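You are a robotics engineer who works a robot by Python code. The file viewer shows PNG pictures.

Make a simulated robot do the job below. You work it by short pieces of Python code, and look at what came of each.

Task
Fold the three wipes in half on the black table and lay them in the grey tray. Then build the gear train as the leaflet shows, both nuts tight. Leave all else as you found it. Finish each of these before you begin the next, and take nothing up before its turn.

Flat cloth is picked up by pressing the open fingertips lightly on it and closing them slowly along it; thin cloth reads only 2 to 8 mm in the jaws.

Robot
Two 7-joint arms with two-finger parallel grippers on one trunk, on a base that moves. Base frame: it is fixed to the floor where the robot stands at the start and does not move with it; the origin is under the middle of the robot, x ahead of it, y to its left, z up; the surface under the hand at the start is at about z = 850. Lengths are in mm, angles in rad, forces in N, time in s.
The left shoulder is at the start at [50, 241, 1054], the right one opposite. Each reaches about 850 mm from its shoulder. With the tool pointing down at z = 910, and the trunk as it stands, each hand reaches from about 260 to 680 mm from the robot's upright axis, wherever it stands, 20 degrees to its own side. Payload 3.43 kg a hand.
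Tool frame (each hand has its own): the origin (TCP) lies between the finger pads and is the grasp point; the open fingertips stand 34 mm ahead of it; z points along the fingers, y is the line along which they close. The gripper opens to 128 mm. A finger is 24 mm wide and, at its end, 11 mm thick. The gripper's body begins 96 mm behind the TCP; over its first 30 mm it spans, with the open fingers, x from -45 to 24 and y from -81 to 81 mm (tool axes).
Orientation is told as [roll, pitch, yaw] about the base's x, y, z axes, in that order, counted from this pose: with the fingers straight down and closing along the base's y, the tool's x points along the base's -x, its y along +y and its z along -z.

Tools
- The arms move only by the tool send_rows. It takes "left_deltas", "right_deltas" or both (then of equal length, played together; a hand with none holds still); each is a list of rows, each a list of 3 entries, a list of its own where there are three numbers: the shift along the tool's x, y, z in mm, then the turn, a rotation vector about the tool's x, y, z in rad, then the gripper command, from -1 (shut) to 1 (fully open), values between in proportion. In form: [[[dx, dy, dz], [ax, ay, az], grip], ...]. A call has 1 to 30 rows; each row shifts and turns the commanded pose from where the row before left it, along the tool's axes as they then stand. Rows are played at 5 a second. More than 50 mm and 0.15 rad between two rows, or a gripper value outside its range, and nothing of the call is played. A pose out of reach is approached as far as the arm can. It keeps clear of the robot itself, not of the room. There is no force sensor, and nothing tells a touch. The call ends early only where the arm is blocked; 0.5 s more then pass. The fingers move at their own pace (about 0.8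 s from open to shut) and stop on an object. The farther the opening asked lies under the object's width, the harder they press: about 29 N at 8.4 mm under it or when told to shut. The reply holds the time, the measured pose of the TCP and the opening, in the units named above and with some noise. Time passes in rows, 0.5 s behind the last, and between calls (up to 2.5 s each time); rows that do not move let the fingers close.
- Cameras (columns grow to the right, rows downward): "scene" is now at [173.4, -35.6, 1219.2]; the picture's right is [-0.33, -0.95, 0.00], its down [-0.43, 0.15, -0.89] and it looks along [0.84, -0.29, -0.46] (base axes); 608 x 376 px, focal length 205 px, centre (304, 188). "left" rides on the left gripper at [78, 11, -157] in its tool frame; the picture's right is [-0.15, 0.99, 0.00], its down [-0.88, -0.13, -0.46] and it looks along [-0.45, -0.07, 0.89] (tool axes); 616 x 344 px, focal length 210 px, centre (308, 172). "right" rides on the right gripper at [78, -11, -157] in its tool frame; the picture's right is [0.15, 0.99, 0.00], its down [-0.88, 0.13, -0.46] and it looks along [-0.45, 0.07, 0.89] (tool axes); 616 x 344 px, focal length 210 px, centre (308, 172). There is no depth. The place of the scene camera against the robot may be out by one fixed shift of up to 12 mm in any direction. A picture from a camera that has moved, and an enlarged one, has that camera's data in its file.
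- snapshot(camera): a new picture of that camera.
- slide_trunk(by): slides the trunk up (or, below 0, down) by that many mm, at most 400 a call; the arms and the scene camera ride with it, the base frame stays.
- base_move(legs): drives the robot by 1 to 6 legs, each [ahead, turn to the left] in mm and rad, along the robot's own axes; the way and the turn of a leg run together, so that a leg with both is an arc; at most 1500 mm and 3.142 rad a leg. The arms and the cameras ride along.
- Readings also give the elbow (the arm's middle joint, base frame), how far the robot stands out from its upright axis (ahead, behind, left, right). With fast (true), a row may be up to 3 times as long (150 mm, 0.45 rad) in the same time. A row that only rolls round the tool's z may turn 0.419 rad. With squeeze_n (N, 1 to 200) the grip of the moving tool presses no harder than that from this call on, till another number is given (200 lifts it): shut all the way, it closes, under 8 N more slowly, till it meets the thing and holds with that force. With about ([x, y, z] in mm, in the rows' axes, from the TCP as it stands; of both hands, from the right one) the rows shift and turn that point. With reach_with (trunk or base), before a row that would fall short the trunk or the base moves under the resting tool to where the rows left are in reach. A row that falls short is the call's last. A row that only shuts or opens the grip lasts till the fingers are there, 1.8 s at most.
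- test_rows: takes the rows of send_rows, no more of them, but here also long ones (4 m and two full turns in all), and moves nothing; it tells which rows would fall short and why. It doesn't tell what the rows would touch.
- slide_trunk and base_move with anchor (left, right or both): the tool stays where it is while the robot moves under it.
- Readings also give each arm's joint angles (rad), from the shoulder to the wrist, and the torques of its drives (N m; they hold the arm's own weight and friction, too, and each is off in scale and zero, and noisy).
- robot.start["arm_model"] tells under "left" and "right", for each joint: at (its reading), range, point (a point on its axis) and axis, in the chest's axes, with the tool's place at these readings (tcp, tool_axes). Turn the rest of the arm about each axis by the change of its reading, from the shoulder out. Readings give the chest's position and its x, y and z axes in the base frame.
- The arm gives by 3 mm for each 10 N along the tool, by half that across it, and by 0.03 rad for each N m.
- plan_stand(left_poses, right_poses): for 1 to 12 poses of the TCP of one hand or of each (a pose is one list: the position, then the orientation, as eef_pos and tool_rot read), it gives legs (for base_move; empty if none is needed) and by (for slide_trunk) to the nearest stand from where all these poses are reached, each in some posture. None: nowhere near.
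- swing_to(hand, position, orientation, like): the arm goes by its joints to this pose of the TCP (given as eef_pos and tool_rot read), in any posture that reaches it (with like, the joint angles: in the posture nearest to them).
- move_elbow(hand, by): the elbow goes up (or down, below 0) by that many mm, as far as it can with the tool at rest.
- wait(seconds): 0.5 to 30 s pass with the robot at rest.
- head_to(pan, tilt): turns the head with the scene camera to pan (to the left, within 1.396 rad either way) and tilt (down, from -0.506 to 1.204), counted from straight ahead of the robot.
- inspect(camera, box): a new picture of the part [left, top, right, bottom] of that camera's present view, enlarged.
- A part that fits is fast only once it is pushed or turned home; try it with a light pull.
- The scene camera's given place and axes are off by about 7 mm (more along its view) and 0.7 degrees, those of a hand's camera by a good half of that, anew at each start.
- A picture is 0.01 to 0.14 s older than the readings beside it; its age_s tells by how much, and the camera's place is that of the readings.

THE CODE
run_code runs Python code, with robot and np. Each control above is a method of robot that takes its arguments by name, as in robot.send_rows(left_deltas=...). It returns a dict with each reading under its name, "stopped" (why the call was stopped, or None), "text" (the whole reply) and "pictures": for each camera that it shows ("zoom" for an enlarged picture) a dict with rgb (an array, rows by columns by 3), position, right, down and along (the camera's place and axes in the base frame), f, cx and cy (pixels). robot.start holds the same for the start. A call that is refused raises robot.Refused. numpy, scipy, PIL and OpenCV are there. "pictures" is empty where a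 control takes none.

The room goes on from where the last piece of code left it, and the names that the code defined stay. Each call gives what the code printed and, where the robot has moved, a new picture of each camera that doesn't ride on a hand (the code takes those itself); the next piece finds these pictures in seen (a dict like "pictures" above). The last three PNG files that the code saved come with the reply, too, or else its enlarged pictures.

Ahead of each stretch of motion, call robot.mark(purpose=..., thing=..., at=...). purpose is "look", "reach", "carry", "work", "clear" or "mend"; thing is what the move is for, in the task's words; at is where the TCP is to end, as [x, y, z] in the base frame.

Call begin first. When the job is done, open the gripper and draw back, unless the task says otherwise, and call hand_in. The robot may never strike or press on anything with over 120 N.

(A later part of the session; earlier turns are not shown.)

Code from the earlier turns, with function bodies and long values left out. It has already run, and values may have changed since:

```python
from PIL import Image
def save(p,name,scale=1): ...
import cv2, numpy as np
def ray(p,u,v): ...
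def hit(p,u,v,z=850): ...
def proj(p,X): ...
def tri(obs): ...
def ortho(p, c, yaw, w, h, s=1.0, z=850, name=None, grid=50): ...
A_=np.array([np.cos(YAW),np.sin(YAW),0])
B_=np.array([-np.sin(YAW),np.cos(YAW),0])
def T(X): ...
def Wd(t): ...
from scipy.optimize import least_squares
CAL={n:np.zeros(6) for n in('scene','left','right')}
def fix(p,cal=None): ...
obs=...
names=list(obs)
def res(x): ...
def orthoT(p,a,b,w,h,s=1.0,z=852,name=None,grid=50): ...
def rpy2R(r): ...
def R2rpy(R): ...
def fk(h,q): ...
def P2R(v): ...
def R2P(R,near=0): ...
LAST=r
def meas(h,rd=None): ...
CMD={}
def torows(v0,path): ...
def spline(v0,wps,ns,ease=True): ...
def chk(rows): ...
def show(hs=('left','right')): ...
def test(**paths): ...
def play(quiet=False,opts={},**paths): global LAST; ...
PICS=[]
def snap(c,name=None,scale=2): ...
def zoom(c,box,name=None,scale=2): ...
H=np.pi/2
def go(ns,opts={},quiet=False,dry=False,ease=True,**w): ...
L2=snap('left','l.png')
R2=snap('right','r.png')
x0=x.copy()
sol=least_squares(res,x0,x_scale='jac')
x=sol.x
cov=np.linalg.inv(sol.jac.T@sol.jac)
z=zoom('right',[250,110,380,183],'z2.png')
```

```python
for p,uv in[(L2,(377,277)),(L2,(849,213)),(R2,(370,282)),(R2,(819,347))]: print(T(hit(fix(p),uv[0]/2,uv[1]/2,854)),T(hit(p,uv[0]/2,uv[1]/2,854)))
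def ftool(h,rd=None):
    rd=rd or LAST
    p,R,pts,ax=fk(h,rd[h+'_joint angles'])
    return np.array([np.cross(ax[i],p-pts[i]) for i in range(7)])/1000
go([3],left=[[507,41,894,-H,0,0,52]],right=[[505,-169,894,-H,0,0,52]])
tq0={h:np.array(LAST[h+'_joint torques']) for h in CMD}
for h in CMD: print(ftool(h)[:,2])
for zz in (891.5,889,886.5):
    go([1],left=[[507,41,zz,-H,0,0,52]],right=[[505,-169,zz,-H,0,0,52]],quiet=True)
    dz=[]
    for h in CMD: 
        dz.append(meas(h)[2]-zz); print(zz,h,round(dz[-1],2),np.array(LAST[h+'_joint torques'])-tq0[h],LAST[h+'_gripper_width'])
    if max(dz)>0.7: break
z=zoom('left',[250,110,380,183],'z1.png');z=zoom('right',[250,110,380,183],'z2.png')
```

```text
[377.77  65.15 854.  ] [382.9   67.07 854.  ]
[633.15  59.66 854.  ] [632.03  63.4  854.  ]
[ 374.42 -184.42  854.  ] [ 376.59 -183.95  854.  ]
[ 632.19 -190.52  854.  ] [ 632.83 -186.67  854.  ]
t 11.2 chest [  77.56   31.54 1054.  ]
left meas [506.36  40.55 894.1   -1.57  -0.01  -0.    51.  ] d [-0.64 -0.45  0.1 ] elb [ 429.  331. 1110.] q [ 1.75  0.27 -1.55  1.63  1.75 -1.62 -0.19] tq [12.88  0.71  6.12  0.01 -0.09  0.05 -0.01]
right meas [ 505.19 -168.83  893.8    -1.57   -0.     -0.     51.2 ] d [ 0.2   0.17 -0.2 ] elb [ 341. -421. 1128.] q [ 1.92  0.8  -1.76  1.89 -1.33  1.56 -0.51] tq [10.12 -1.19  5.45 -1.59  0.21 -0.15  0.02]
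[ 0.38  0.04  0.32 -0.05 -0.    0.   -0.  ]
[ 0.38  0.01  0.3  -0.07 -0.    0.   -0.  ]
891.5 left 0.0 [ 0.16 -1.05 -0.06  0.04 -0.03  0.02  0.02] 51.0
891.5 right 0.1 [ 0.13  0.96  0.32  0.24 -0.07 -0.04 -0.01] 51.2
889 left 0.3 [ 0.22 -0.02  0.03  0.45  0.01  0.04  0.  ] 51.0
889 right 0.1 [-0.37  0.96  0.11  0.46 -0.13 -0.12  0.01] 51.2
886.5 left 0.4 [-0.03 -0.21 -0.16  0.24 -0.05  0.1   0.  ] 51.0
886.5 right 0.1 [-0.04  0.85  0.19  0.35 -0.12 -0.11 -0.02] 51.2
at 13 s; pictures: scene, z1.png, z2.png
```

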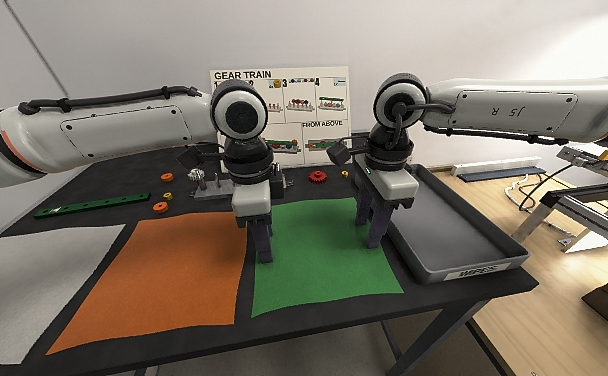

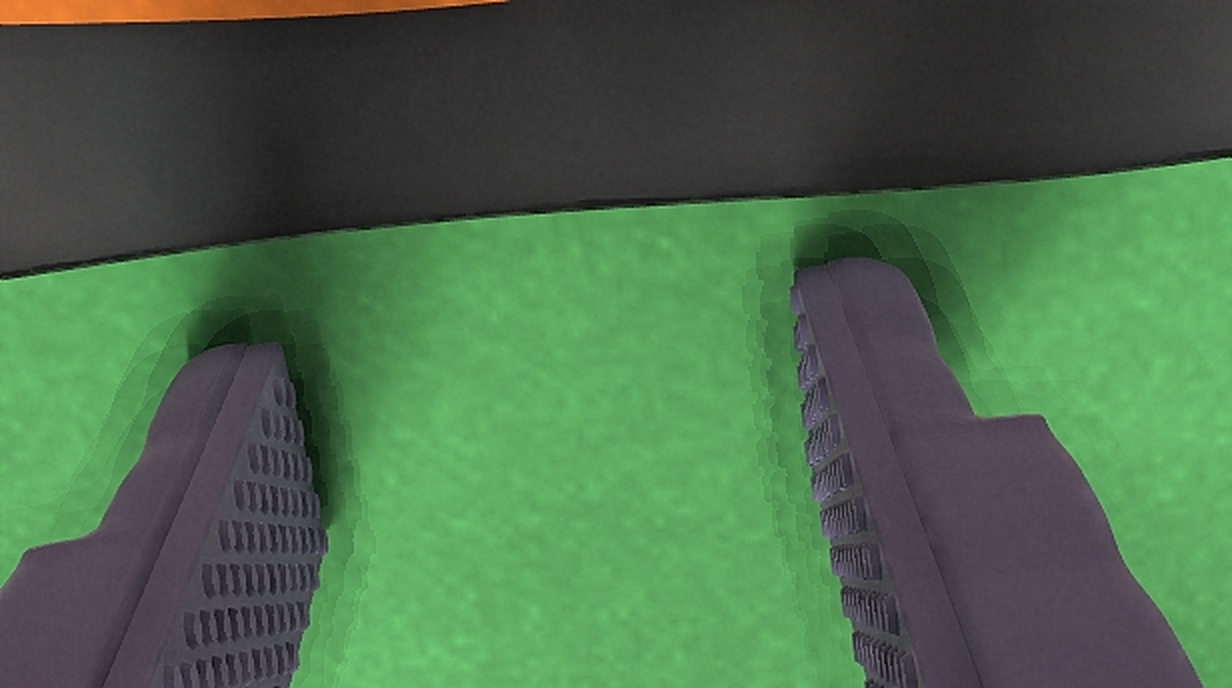

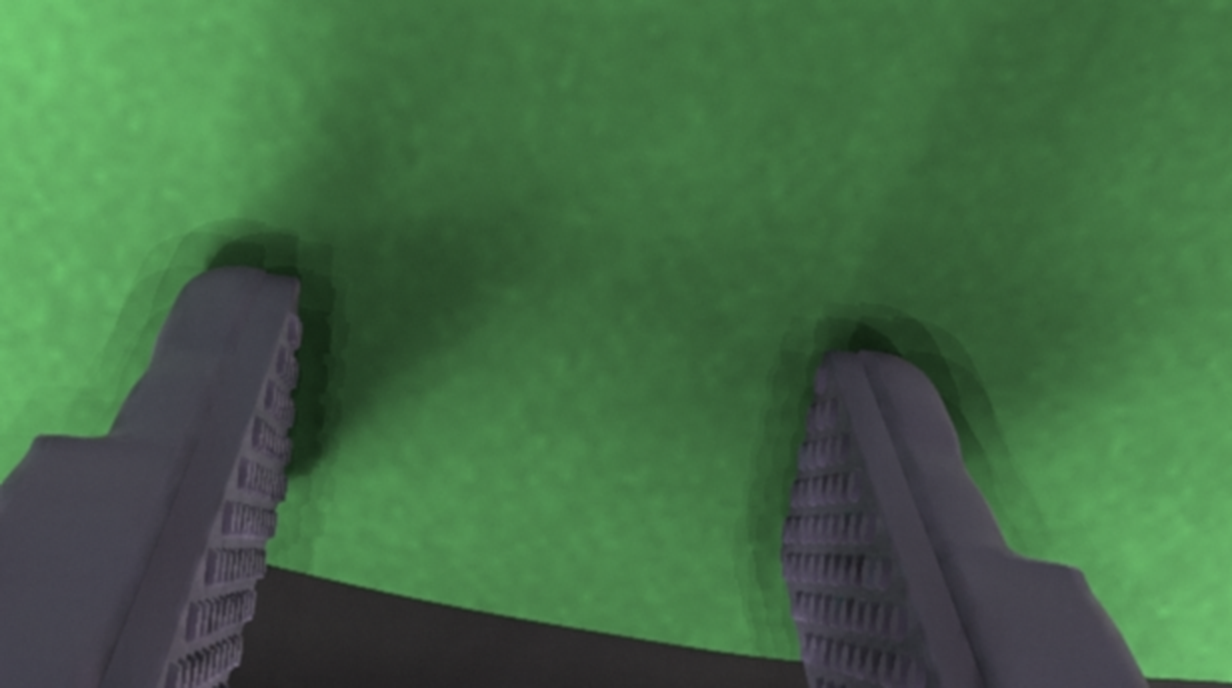

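```python
for zz in (884.5,883,881.5):
    go([1],left=[[507,41,zz,-H,0,0,52]],right=[[505,-169,zz,-H,0,0,52]],quiet=True)
    dz=[]
    for h in CMD: 
        dz.append(meas(h)[2]-zz); print(zz,h,round(dz[-1],2),np.array(LAST[h+'_joint torques'])-tq0[h],LAST[h+'_gripper_width'])
    if min(dz)>0.9 or max(dz)>2: break
z=zoom('left',[250,110,380,183],'z1.png');z=zoom('right',[250,110,380,183],'z2.png')
```

```text
884.5 left 1.6 [-0.77 -0.15 -0.82  0.61 -0.09  0.11  0.01] 51.0
884.5 right 1.3 [-1.23  0.94 -0.57  0.54 -0.14 -0.22  0.02] 51.2
at 13 s; pictures: scene, z1.png, z2.png
```

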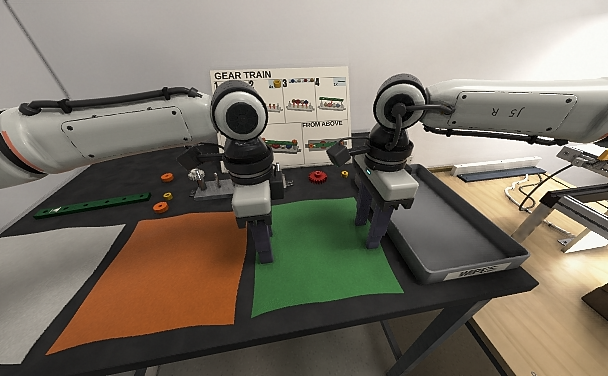

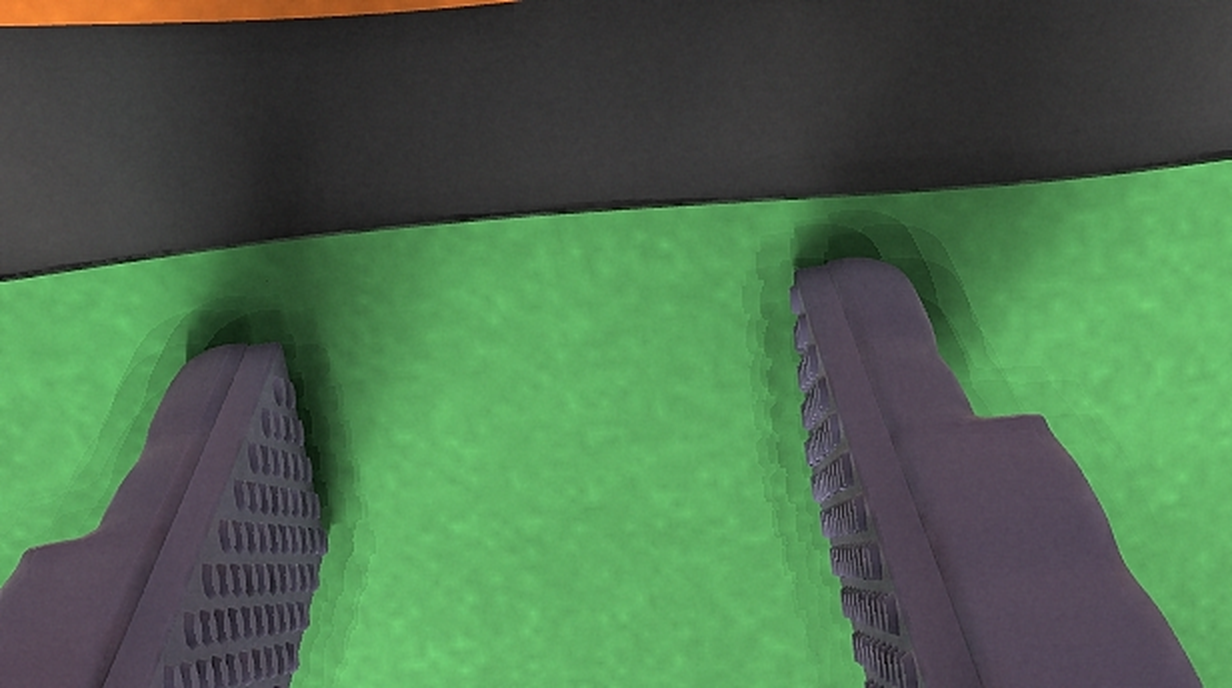

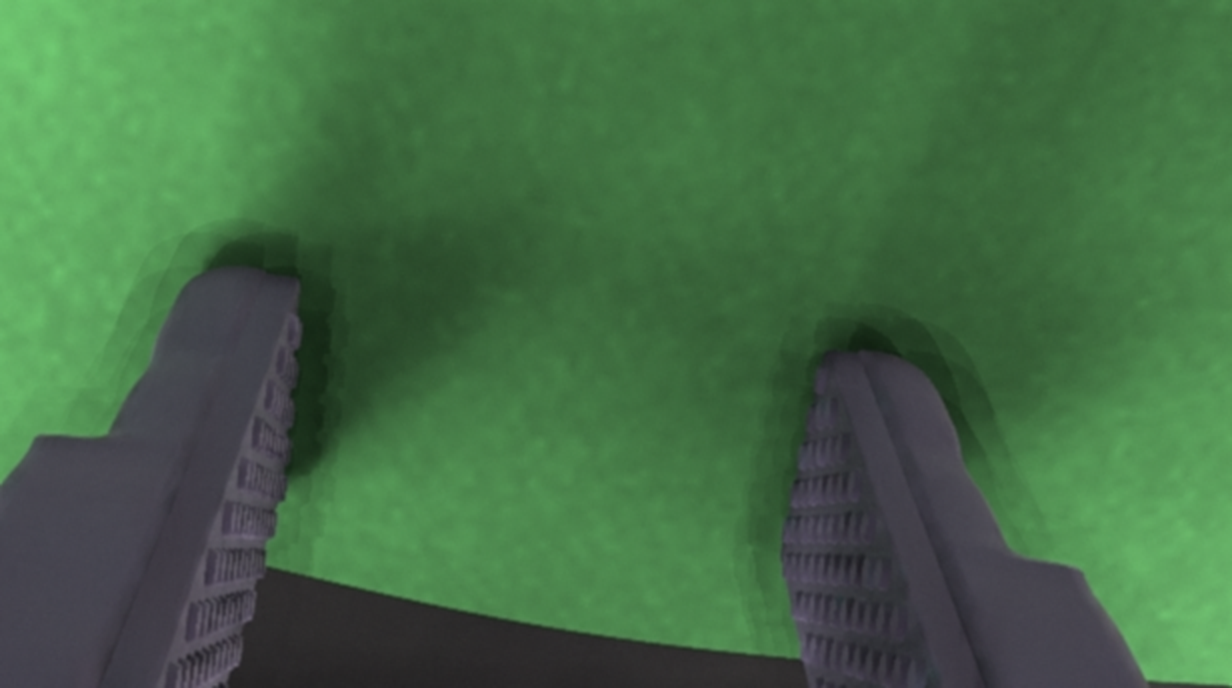

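```python
robot.mark(purpose='work',thing='green wipe',at=Wd([505,-169,885]).tolist())
go([9,2],ease=False,left=[[507,41,884.5,-H,0,0,0],[507,41,884.5,-H,0,0,0]],right=[[505,-169,884.5,-H,0,0,0],[505,-169,884.5,-H,0,0,0]])
snap('left','l.png');snap('right','r.png');zoom('scene',[220,180,420,330],'z1.png');
```

```text
t 17.6 chest [  77.14   31.54 1054.1 ]
left meas [506.93  40.68 886.    -1.57   0.    -0.01   2.5 ] d [-0.07 -0.32  1.5 ] elb [ 430.  331. 1105.] q [ 1.74  0.26 -1.56  1.63  1.73 -1.61 -0.19] tq [12.16  0.42  4.75  0.41 -0.11 -0.33 -0.02]
right meas [ 505.41 -168.62  886.     -1.57    0.     -0.      2.5 ] d [0.41 0.38 1.5 ] elb [ 342. -422. 1124.] q [ 1.9   0.81 -1.76  1.9  -1.34  1.54 -0.51] tq [ 8.6  -1.05  4.63 -1.36  0.11 -0.22  0.  ]
at 18 s; pictures: scene, l.png, r.png, z1.png
```

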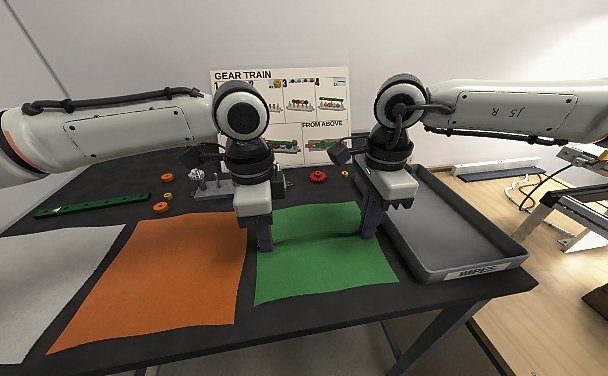

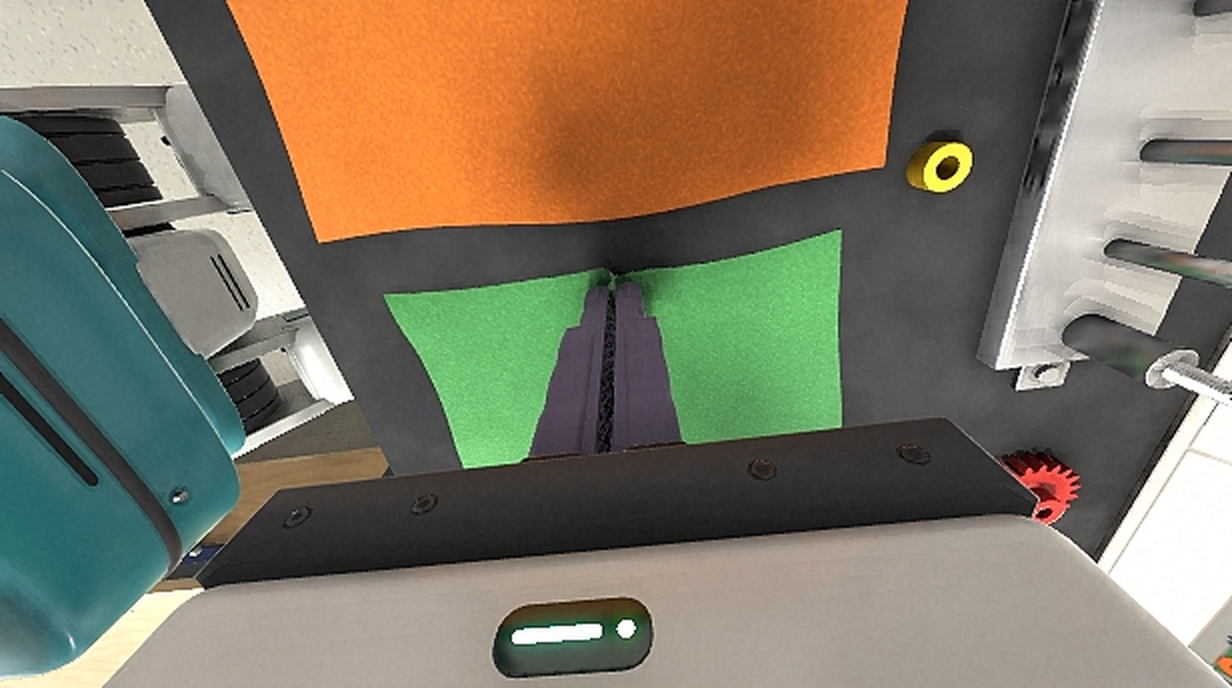

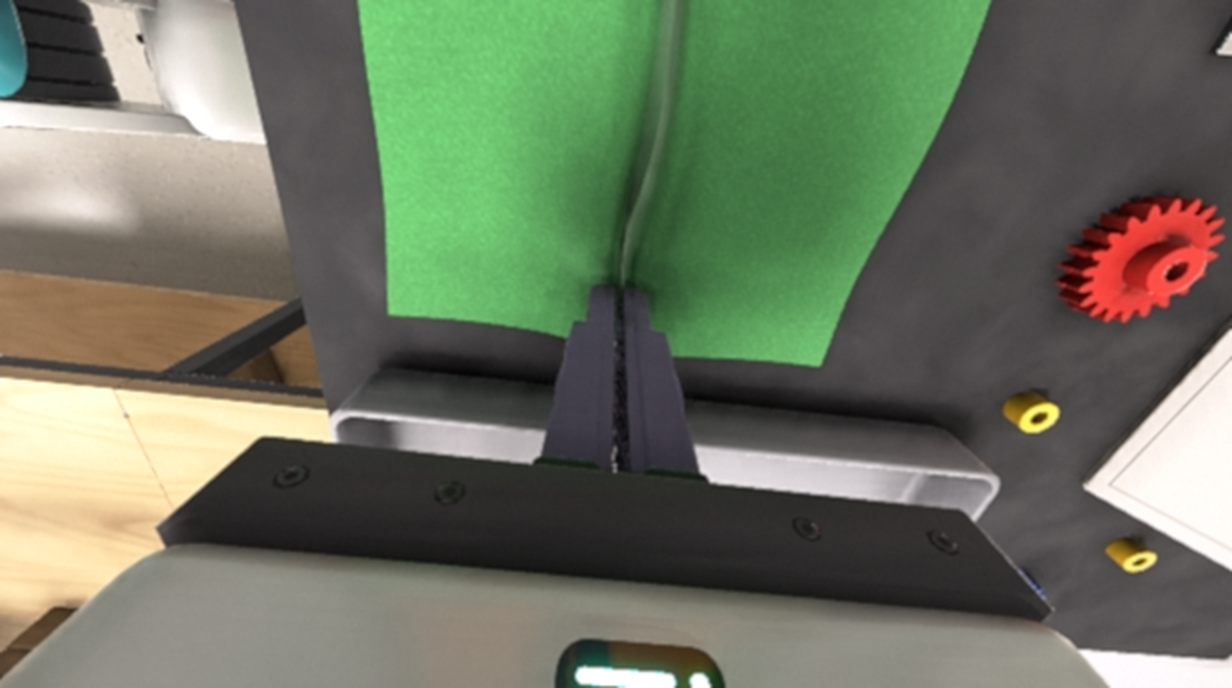

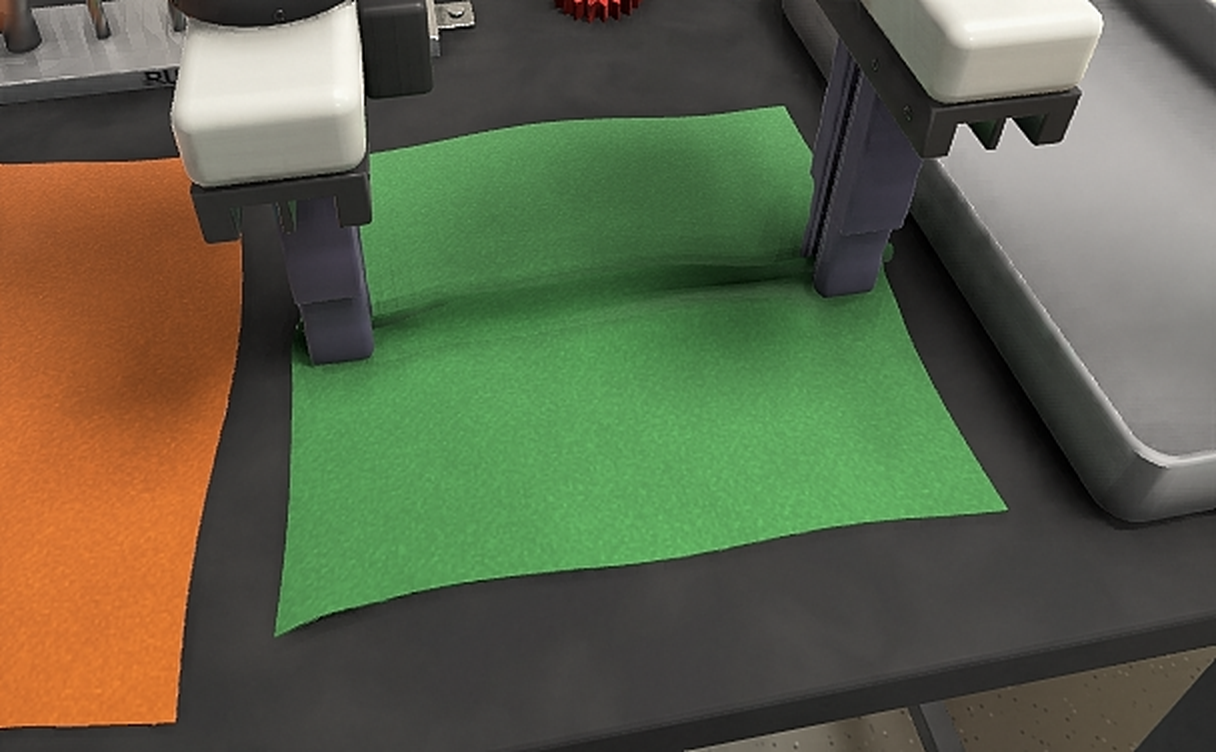

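```python
L3,R3=PICS[-2],PICS[-1]
for p,uv in[(L3,(384,294)),(L3,(841,229)),(R3,(388,315)),(R3,(823,366))]: print(T(hit(fix(p),uv[0]/2,uv[1]/2,853)))
robot.mark(purpose='work',thing='green wipe',at=Wd([560,-169,1012]).tolist())
go([5,5],left=[[512,41,950,-H,0,0,0],[560,41,1012,-H,0,0,0]],right=[[511,-169,950,-H,0,0,0],[560,-169,1012,-H,0,0,0]])
snap('left','l.png');snap('right','r.png');zoom('scene',[220,140,420,290],'z1.png');
```

```text
[392.65  61.75 853.  ]
[613.47  60.17 853.  ]
[ 392.61 -188.48  853.  ]
[ 617.39 -188.49  853.  ]
t 20.1 chest [  77.64   31.61 1053.1 ]
left meas [ 559.7    41.18 1012.5    -1.57    0.     -0.      2.5 ] d [-0.3   0.18  0.5 ] elb [ 420.  293. 1162.] q [ 1.92  0.14 -1.45  1.2   1.84 -1.85 -0.44] tq [14.58  1.31  5.14  0.07 -0.17  0.02  0.01]
right meas [ 560.35 -169.23 1012.5    -1.57    0.     -0.      2.5 ] d [ 0.35 -0.23  0.5 ] elb [ 357. -378. 1174.] q [ 2.06  0.63 -1.67  1.48 -1.19  1.8  -0.7 ] tq [12.   -0.39  5.35 -1.77 -0.01 -0.19  0.04]
at 21 s; pictures: scene, l.png, r.png, z1.png
```

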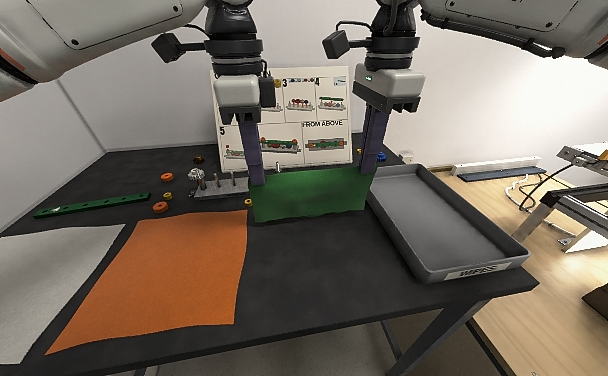

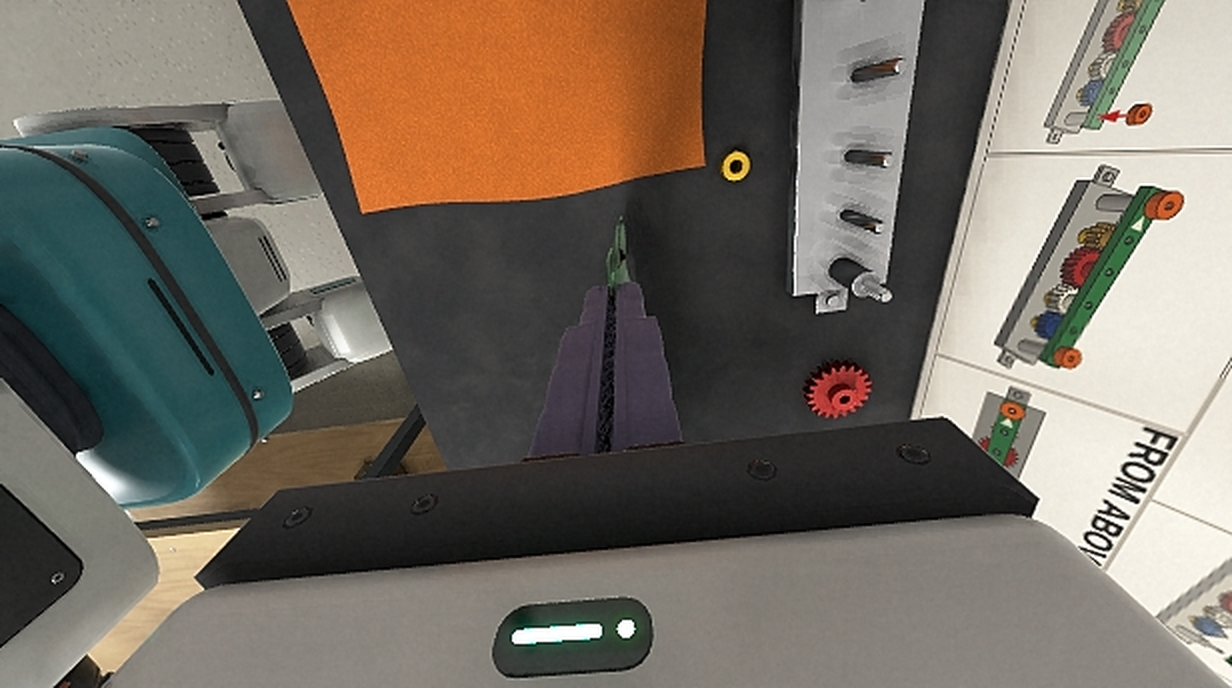

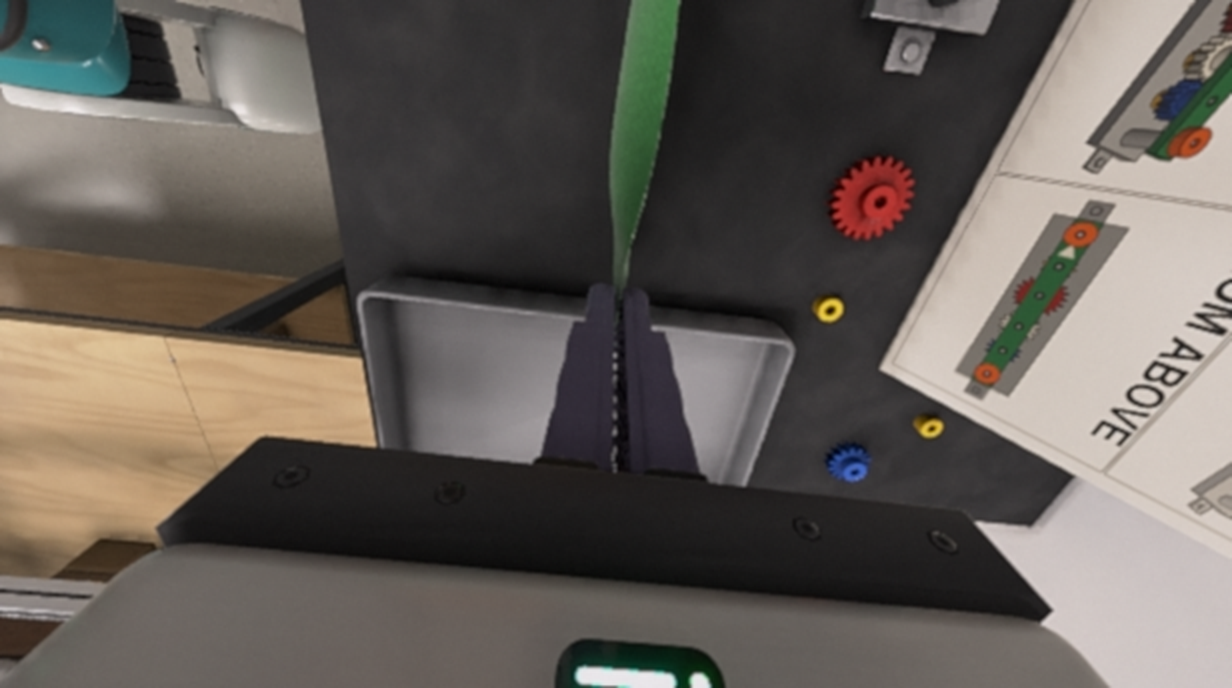

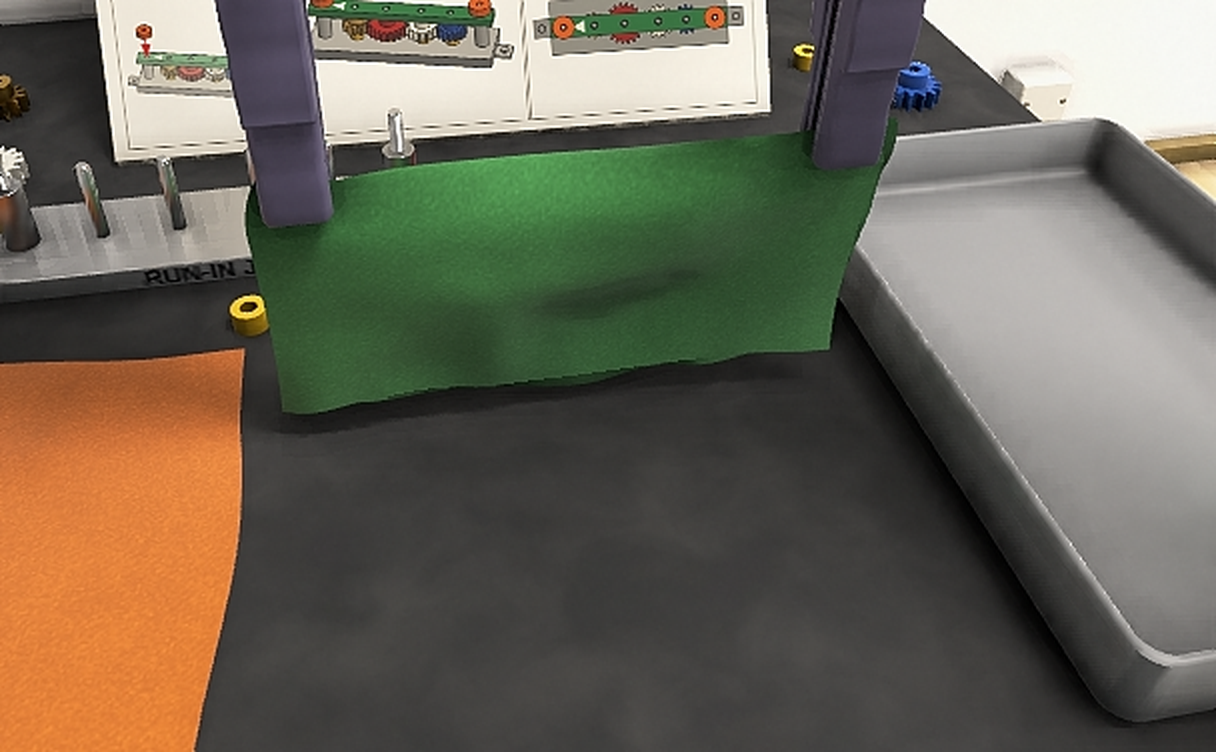

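```python
L4=PICS[-2]
for o in ([(L2,217,465),(L3,179,495),(L4,258,394)],[(L2,53,246),(L4,152,222)]):
    X,e=tri([(fix(p),u/2,v/2) for p,u,v in o]);print('waist',T(X),e)
def tipv(a,b,z,psi,tau,w,dirn=0.0):
    # tip point given; fingers lean toward table direction dirn (0 = +a) by tau
    d=np.array([np.cos(dirn),np.sin(dirn)])
    tv=tau*np.array([d[1],-d[0]])
    return [a-34*np.sin(tau)*d[0],b-34*np.sin(tau)*d[1],z+34*np.cos(tau),psi,tv[0],tv[1],w]
lay=[(570,968,0.),(553,945,.05),(520,910,.15),(480,876,.28),(453,859,.35)]
wl=[tipv(a,41,z,-H,t,0) for a,z,t in lay];wr=[tipv(a,-169,z,-H,t,0) for a,z,t in lay]
go([2,2,3,3,3],dry=True,left=wl,right=wr)
```

```text
waist [212.91 -45.49 858.14] [array([-0.25,  0.14]), array([ 0.4 , -0.05]), array([-0.07, -0.11])]
waist [218.39 109.18 859.79] [array([0.05, 0.05]), array([-0.02, -0.04])]
{'left_deltas': array([20.11,  0.05]), 'right_deltas': array([20.11,  0.05])} 13 every row is in reach
at 21 s; pictures: scene
```

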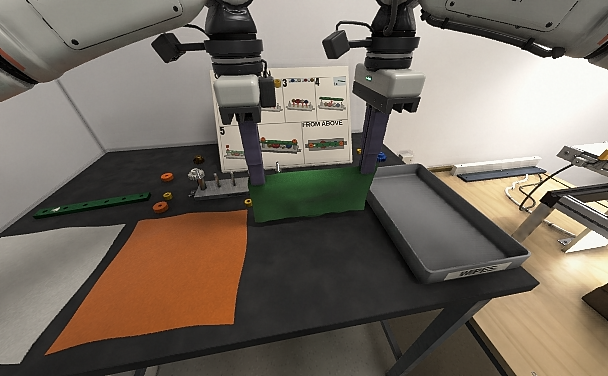

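```python
def ok(ns,**w):
    ns=list(ns)
    paths={h:spline(CMD[h],v,ns) for h,v in w.items()}
    n=len(next(iter(paths.values()))); idx=np.unique(np.round(np.linspace(0,n-1,min(n,30))).astype(int))
    t=robot.test_rows(**{h+'_deltas':torows(CMD[h],p[idx]) for h,p in paths.items()})['text']
    if 'fall short' in t or 'every row' not in t: print(t); return False
    return True
def sgo(ns,opts={},quiet=False,ease=True,**w):
    assert ok(ns,**w)
    return go(ns,opts=opts,quiet=quiet,ease=ease,**w)
robot.mark(purpose='work',thing='green wipe',at=Wd(wr[-1][:3]).tolist())
sgo([2,2,3,3,3],left=wl,right=wr)
snap('left','l.png');snap('right','r.png');zoom('scene',[220,180,420,330],'z1.png');
```

```text
t 23.7 chest [  77.71   31.53 1053.4 ]
left meas [440.6   40.99 890.9   -1.57  -0.    -0.34   2.5 ] d [-0.74 -0.01 -0.04] elb [ 422.  335. 1138.] q [ 1.86  0.27 -1.6   2.12  1.5  -1.56  0.29] tq [10.7   1.19  5.59 -0.32 -0.47 -0.18  0.01]
right meas [ 441.62 -168.65  890.6    -1.57   -0.     -0.35    2.5 ] d [ 0.28  0.35 -0.34] elb [ 293. -462. 1125.] q [ 1.99  1.   -1.76  2.44 -1.64  1.46 -0.13] tq [ 6.8  -1.36  4.35 -1.91 -0.15 -0.09  0.06]
at 24 s; pictures: scene, l.png, r.png, z1.png
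```

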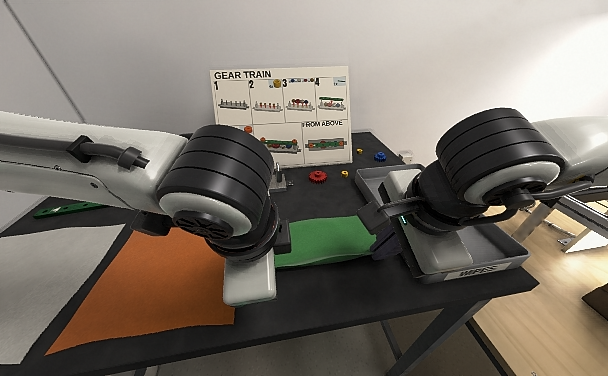

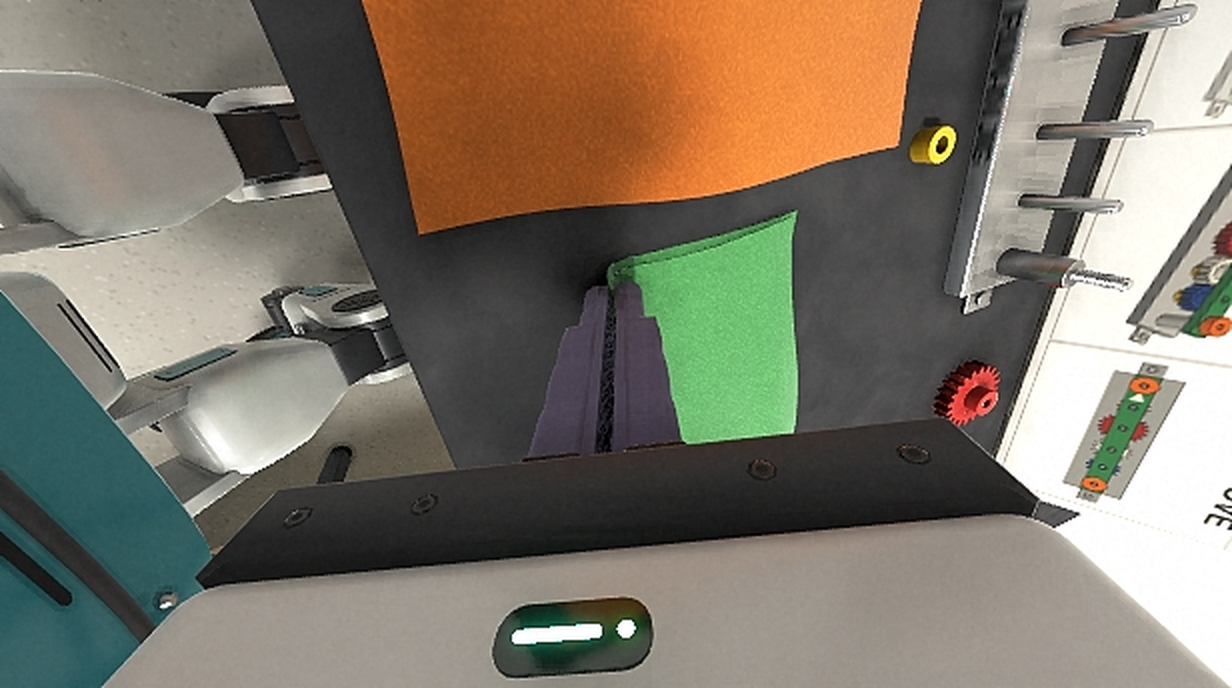

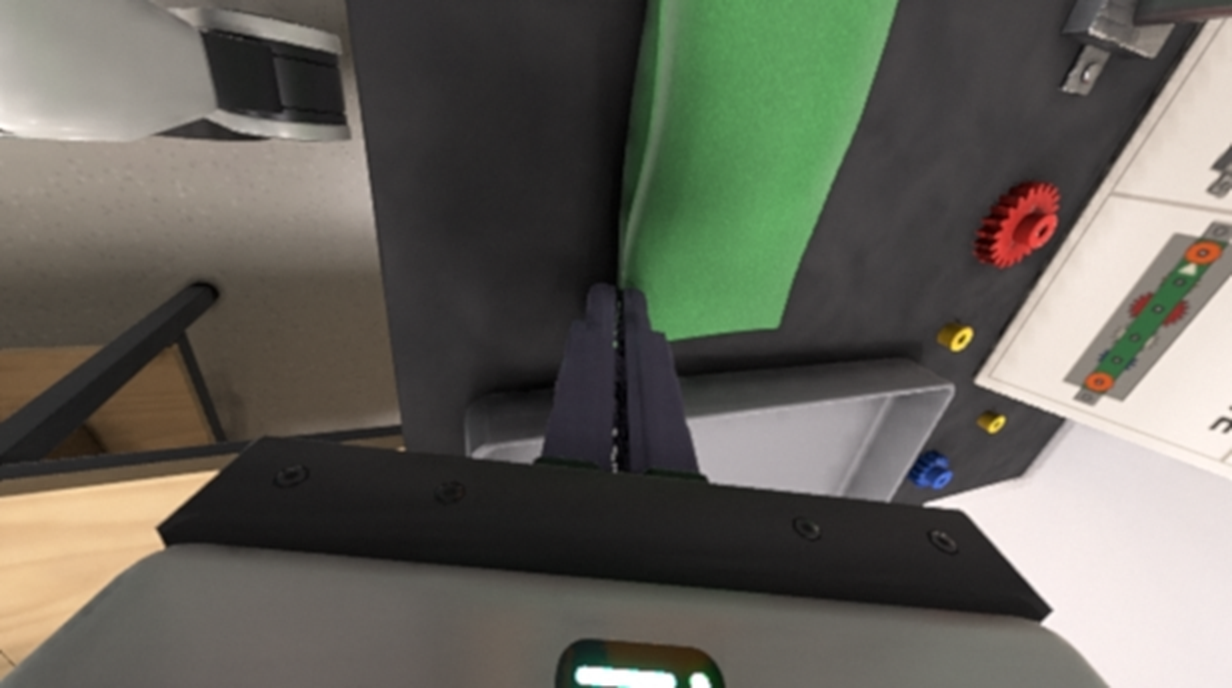

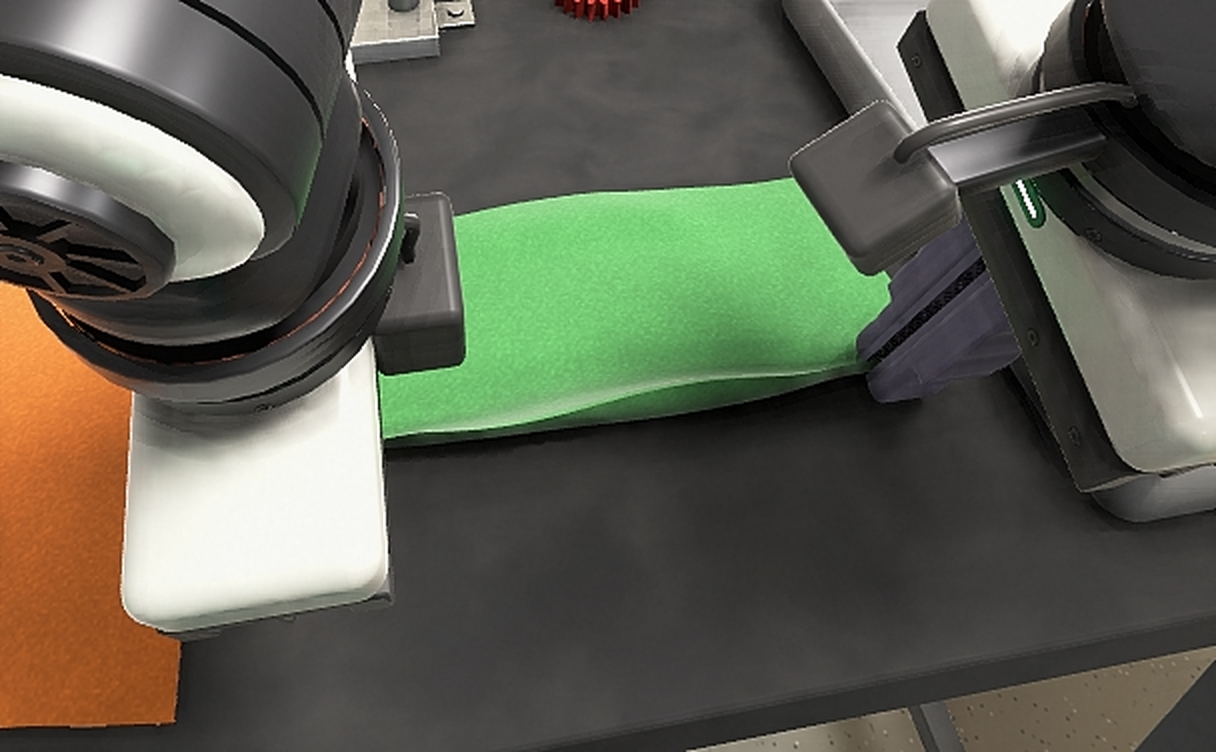

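```python
def basepose(rd=None):
    rd=rd or LAST
    c=T(rd['chest position']); ax=np.array(rd['chest axes'])[0]
    return np.array([c[0],c[1],np.arctan2(ax@B_,ax@A_)])
def rot2(t): return np.array([[np.cos(t),-np.sin(t)],[np.sin(t),np.cos(t)]])
def after(bp,legs):
    bp=np.array(bp,float)
    for d,t in legs:
        ch=d*(np.sinc(t/2/np.pi))
        bp[:2]+=ch*np.array([np.cos(bp[2]+t/2),np.sin(bp[2]+t/2)]);bp[2]+=t
    return bp
def xfer(v,bfrom,bto):
    # pose v held with the base at bfrom -> where it is with the base at bto
    v=np.array(v,float);d=bto[2]-bfrom[2]
    v[:2]=bto[:2]+rot2(d)@(v[:2]-bfrom[:2]);v[3]+=d;v[4:6]=rot2(d)@v[4:6]
    return v
def drive(legs,**kw):
    global LAST
    b0=basepose();LAST=robot.base_move(legs=legs,**kw);b1=basepose()
    for h in CMD:
        w=CMD[h][6]
        if kw.get('anchor') not in (h,'both'): CMD[h]=xfer(CMD[h],b0,b1)
        m=meas(h); print(h,'ride err',(m-CMD[h])[:6].round(3))
        if np.abs(m-CMD[h])[:3].max()>1.2: CMD[h][:6]=m[:6]
    print('base',b1,'want',after(b0,legs),LAST['stopped'],'z',LAST['chest position'][2],LAST['stands out'])
bp=basepose();legs=[[52,0.38]];bo=after(bp,legs);print(bp,bo)
hl=xfer([506,317,925,-H,0,0,52],bo,bp);hr=xfer([504,108,925,-H,0,0,52],bo,bp);print(hl,hr)
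robot.mark(purpose='clear',thing='green wipe',at=Wd(hr[:3]).tolist())
wl=[tipv(452,41,861,-H,.35,22),tipv(440,43,895,-H,.3,30),hl]
wr=[tipv(452,-169,861,-H,.35,22),tipv(440,-165,895,-H,.3,30),hr]
hl[2]=hr[2]=945
sgo([4,3,5],left=wl,right=wr)
snap('left','l.png');snap('right','r.png');zoom('scene',[220,180,420,330],'z1.png');
```

```text
[77.71 31.53 -0.01] [128.54  40.9    0.37]
[530.65 147.93 925.    -1.95   0.     0.    52.  ] [451.27 -45.42 925.    -1.95   0.     0.    52.  ]
t 27.4 chest [  77.71   31.53 1053.2 ]
left meas [530.15 147.63 944.6   -1.95   0.    -0.    51.7 ] d [-0.5 -0.3 -0.4] elb [ 399.  412. 1122.] q [ 1.81  0.54 -1.49  1.67  1.8  -1.76 -0.77] tq [13.66 -0.22  6.38 -0.2  -0.15  0.1   0.01]
right meas [451.13 -44.91 944.7   -1.95  -0.    -0.    52.5 ] d [-0.15  0.51 -0.3 ] elb [ 380. -337. 1178.] q [ 2.03  0.48 -1.67  1.9  -1.15  1.55  0.2 ] tq [10.02  0.52  5.5  -2.5   0.16 -0.19  0.  ]
at 27 s; pictures: scene, l.png, r.png, z1.png
```

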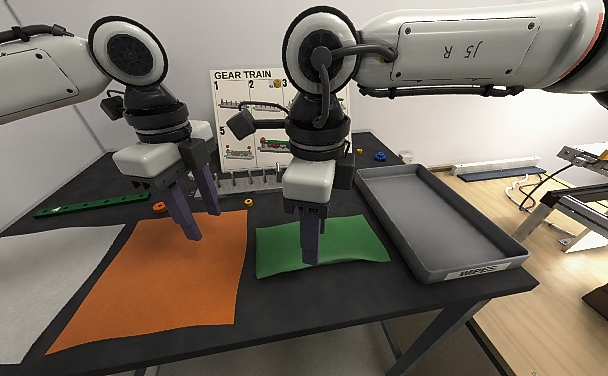

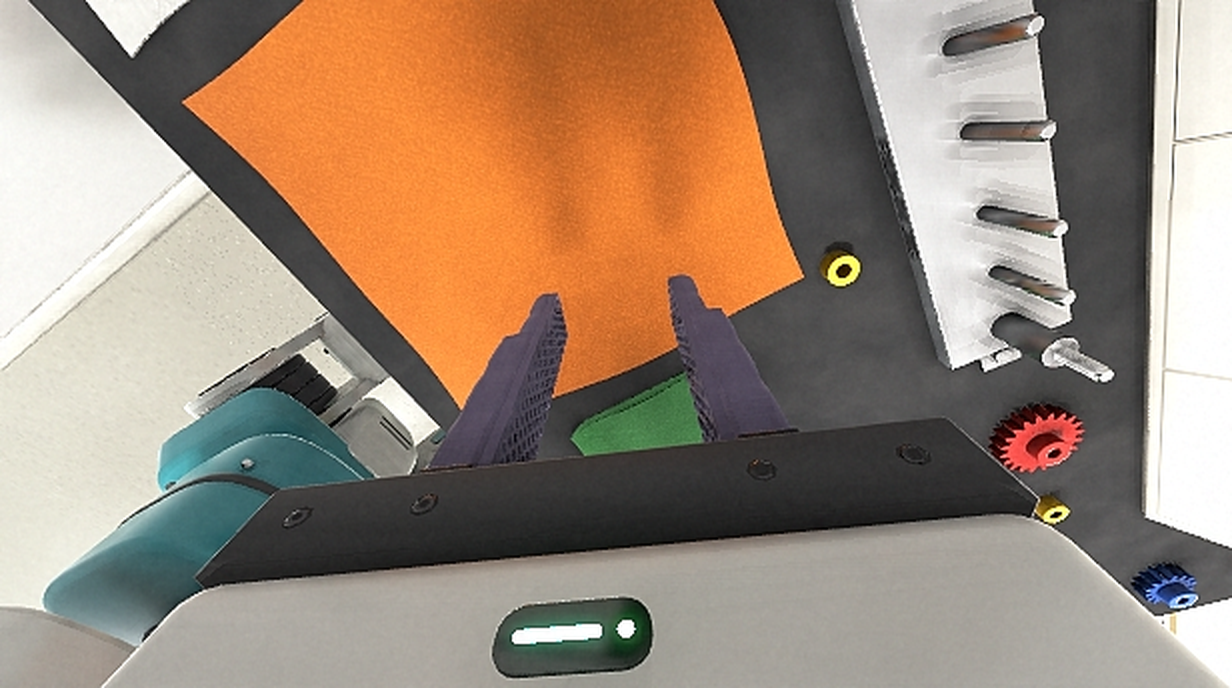

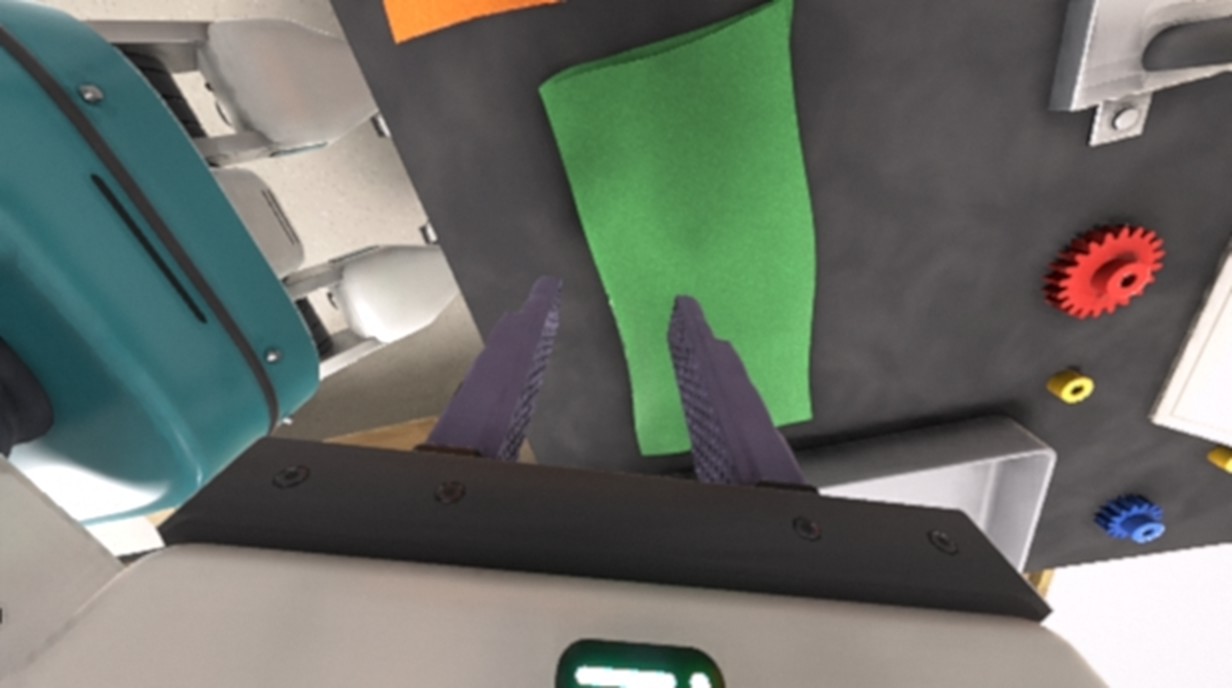

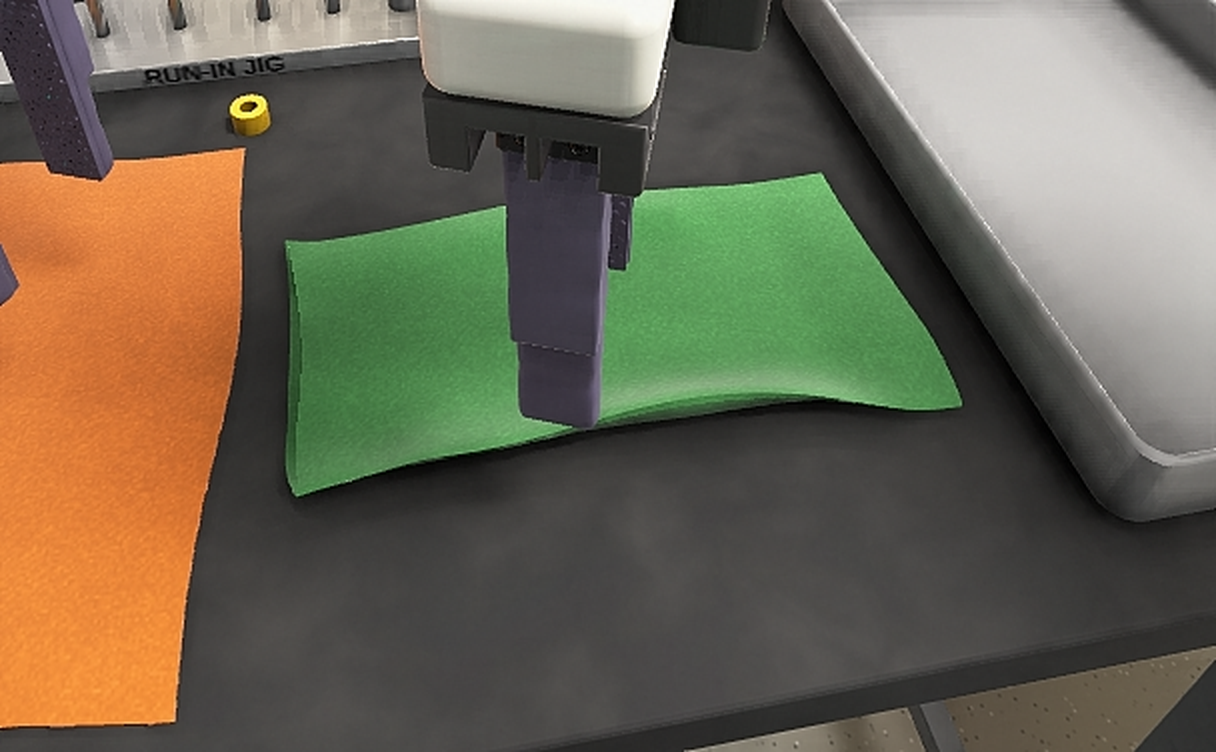

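```python
robot.mark(purpose='reach',thing='orange wipe',at=Wd([503,107,885]).tolist())
drive(legs)
La=snap('left','l.png');Ra=snap('right','r.png')
a=orthoT(La,505,210,330,330,2,z=853);b=orthoT(Ra,505,210,330,330,2,z=853)
Image.fromarray(np.hstack([a,b])).save('o0.png')
```

```text
left ride err [-0.5   0.09  0.4   0.    0.   -0.  ]
right ride err [ 0.17  0.29 -0.1   0.    0.   -0.  ]
base [128.59  41.47   0.39] want [128.54  40.9    0.37] None z 1053.2 [520.0, 280.0, 440.0, 420.0]
at 29 s; pictures: scene, l.png, r.png, o0.png
```

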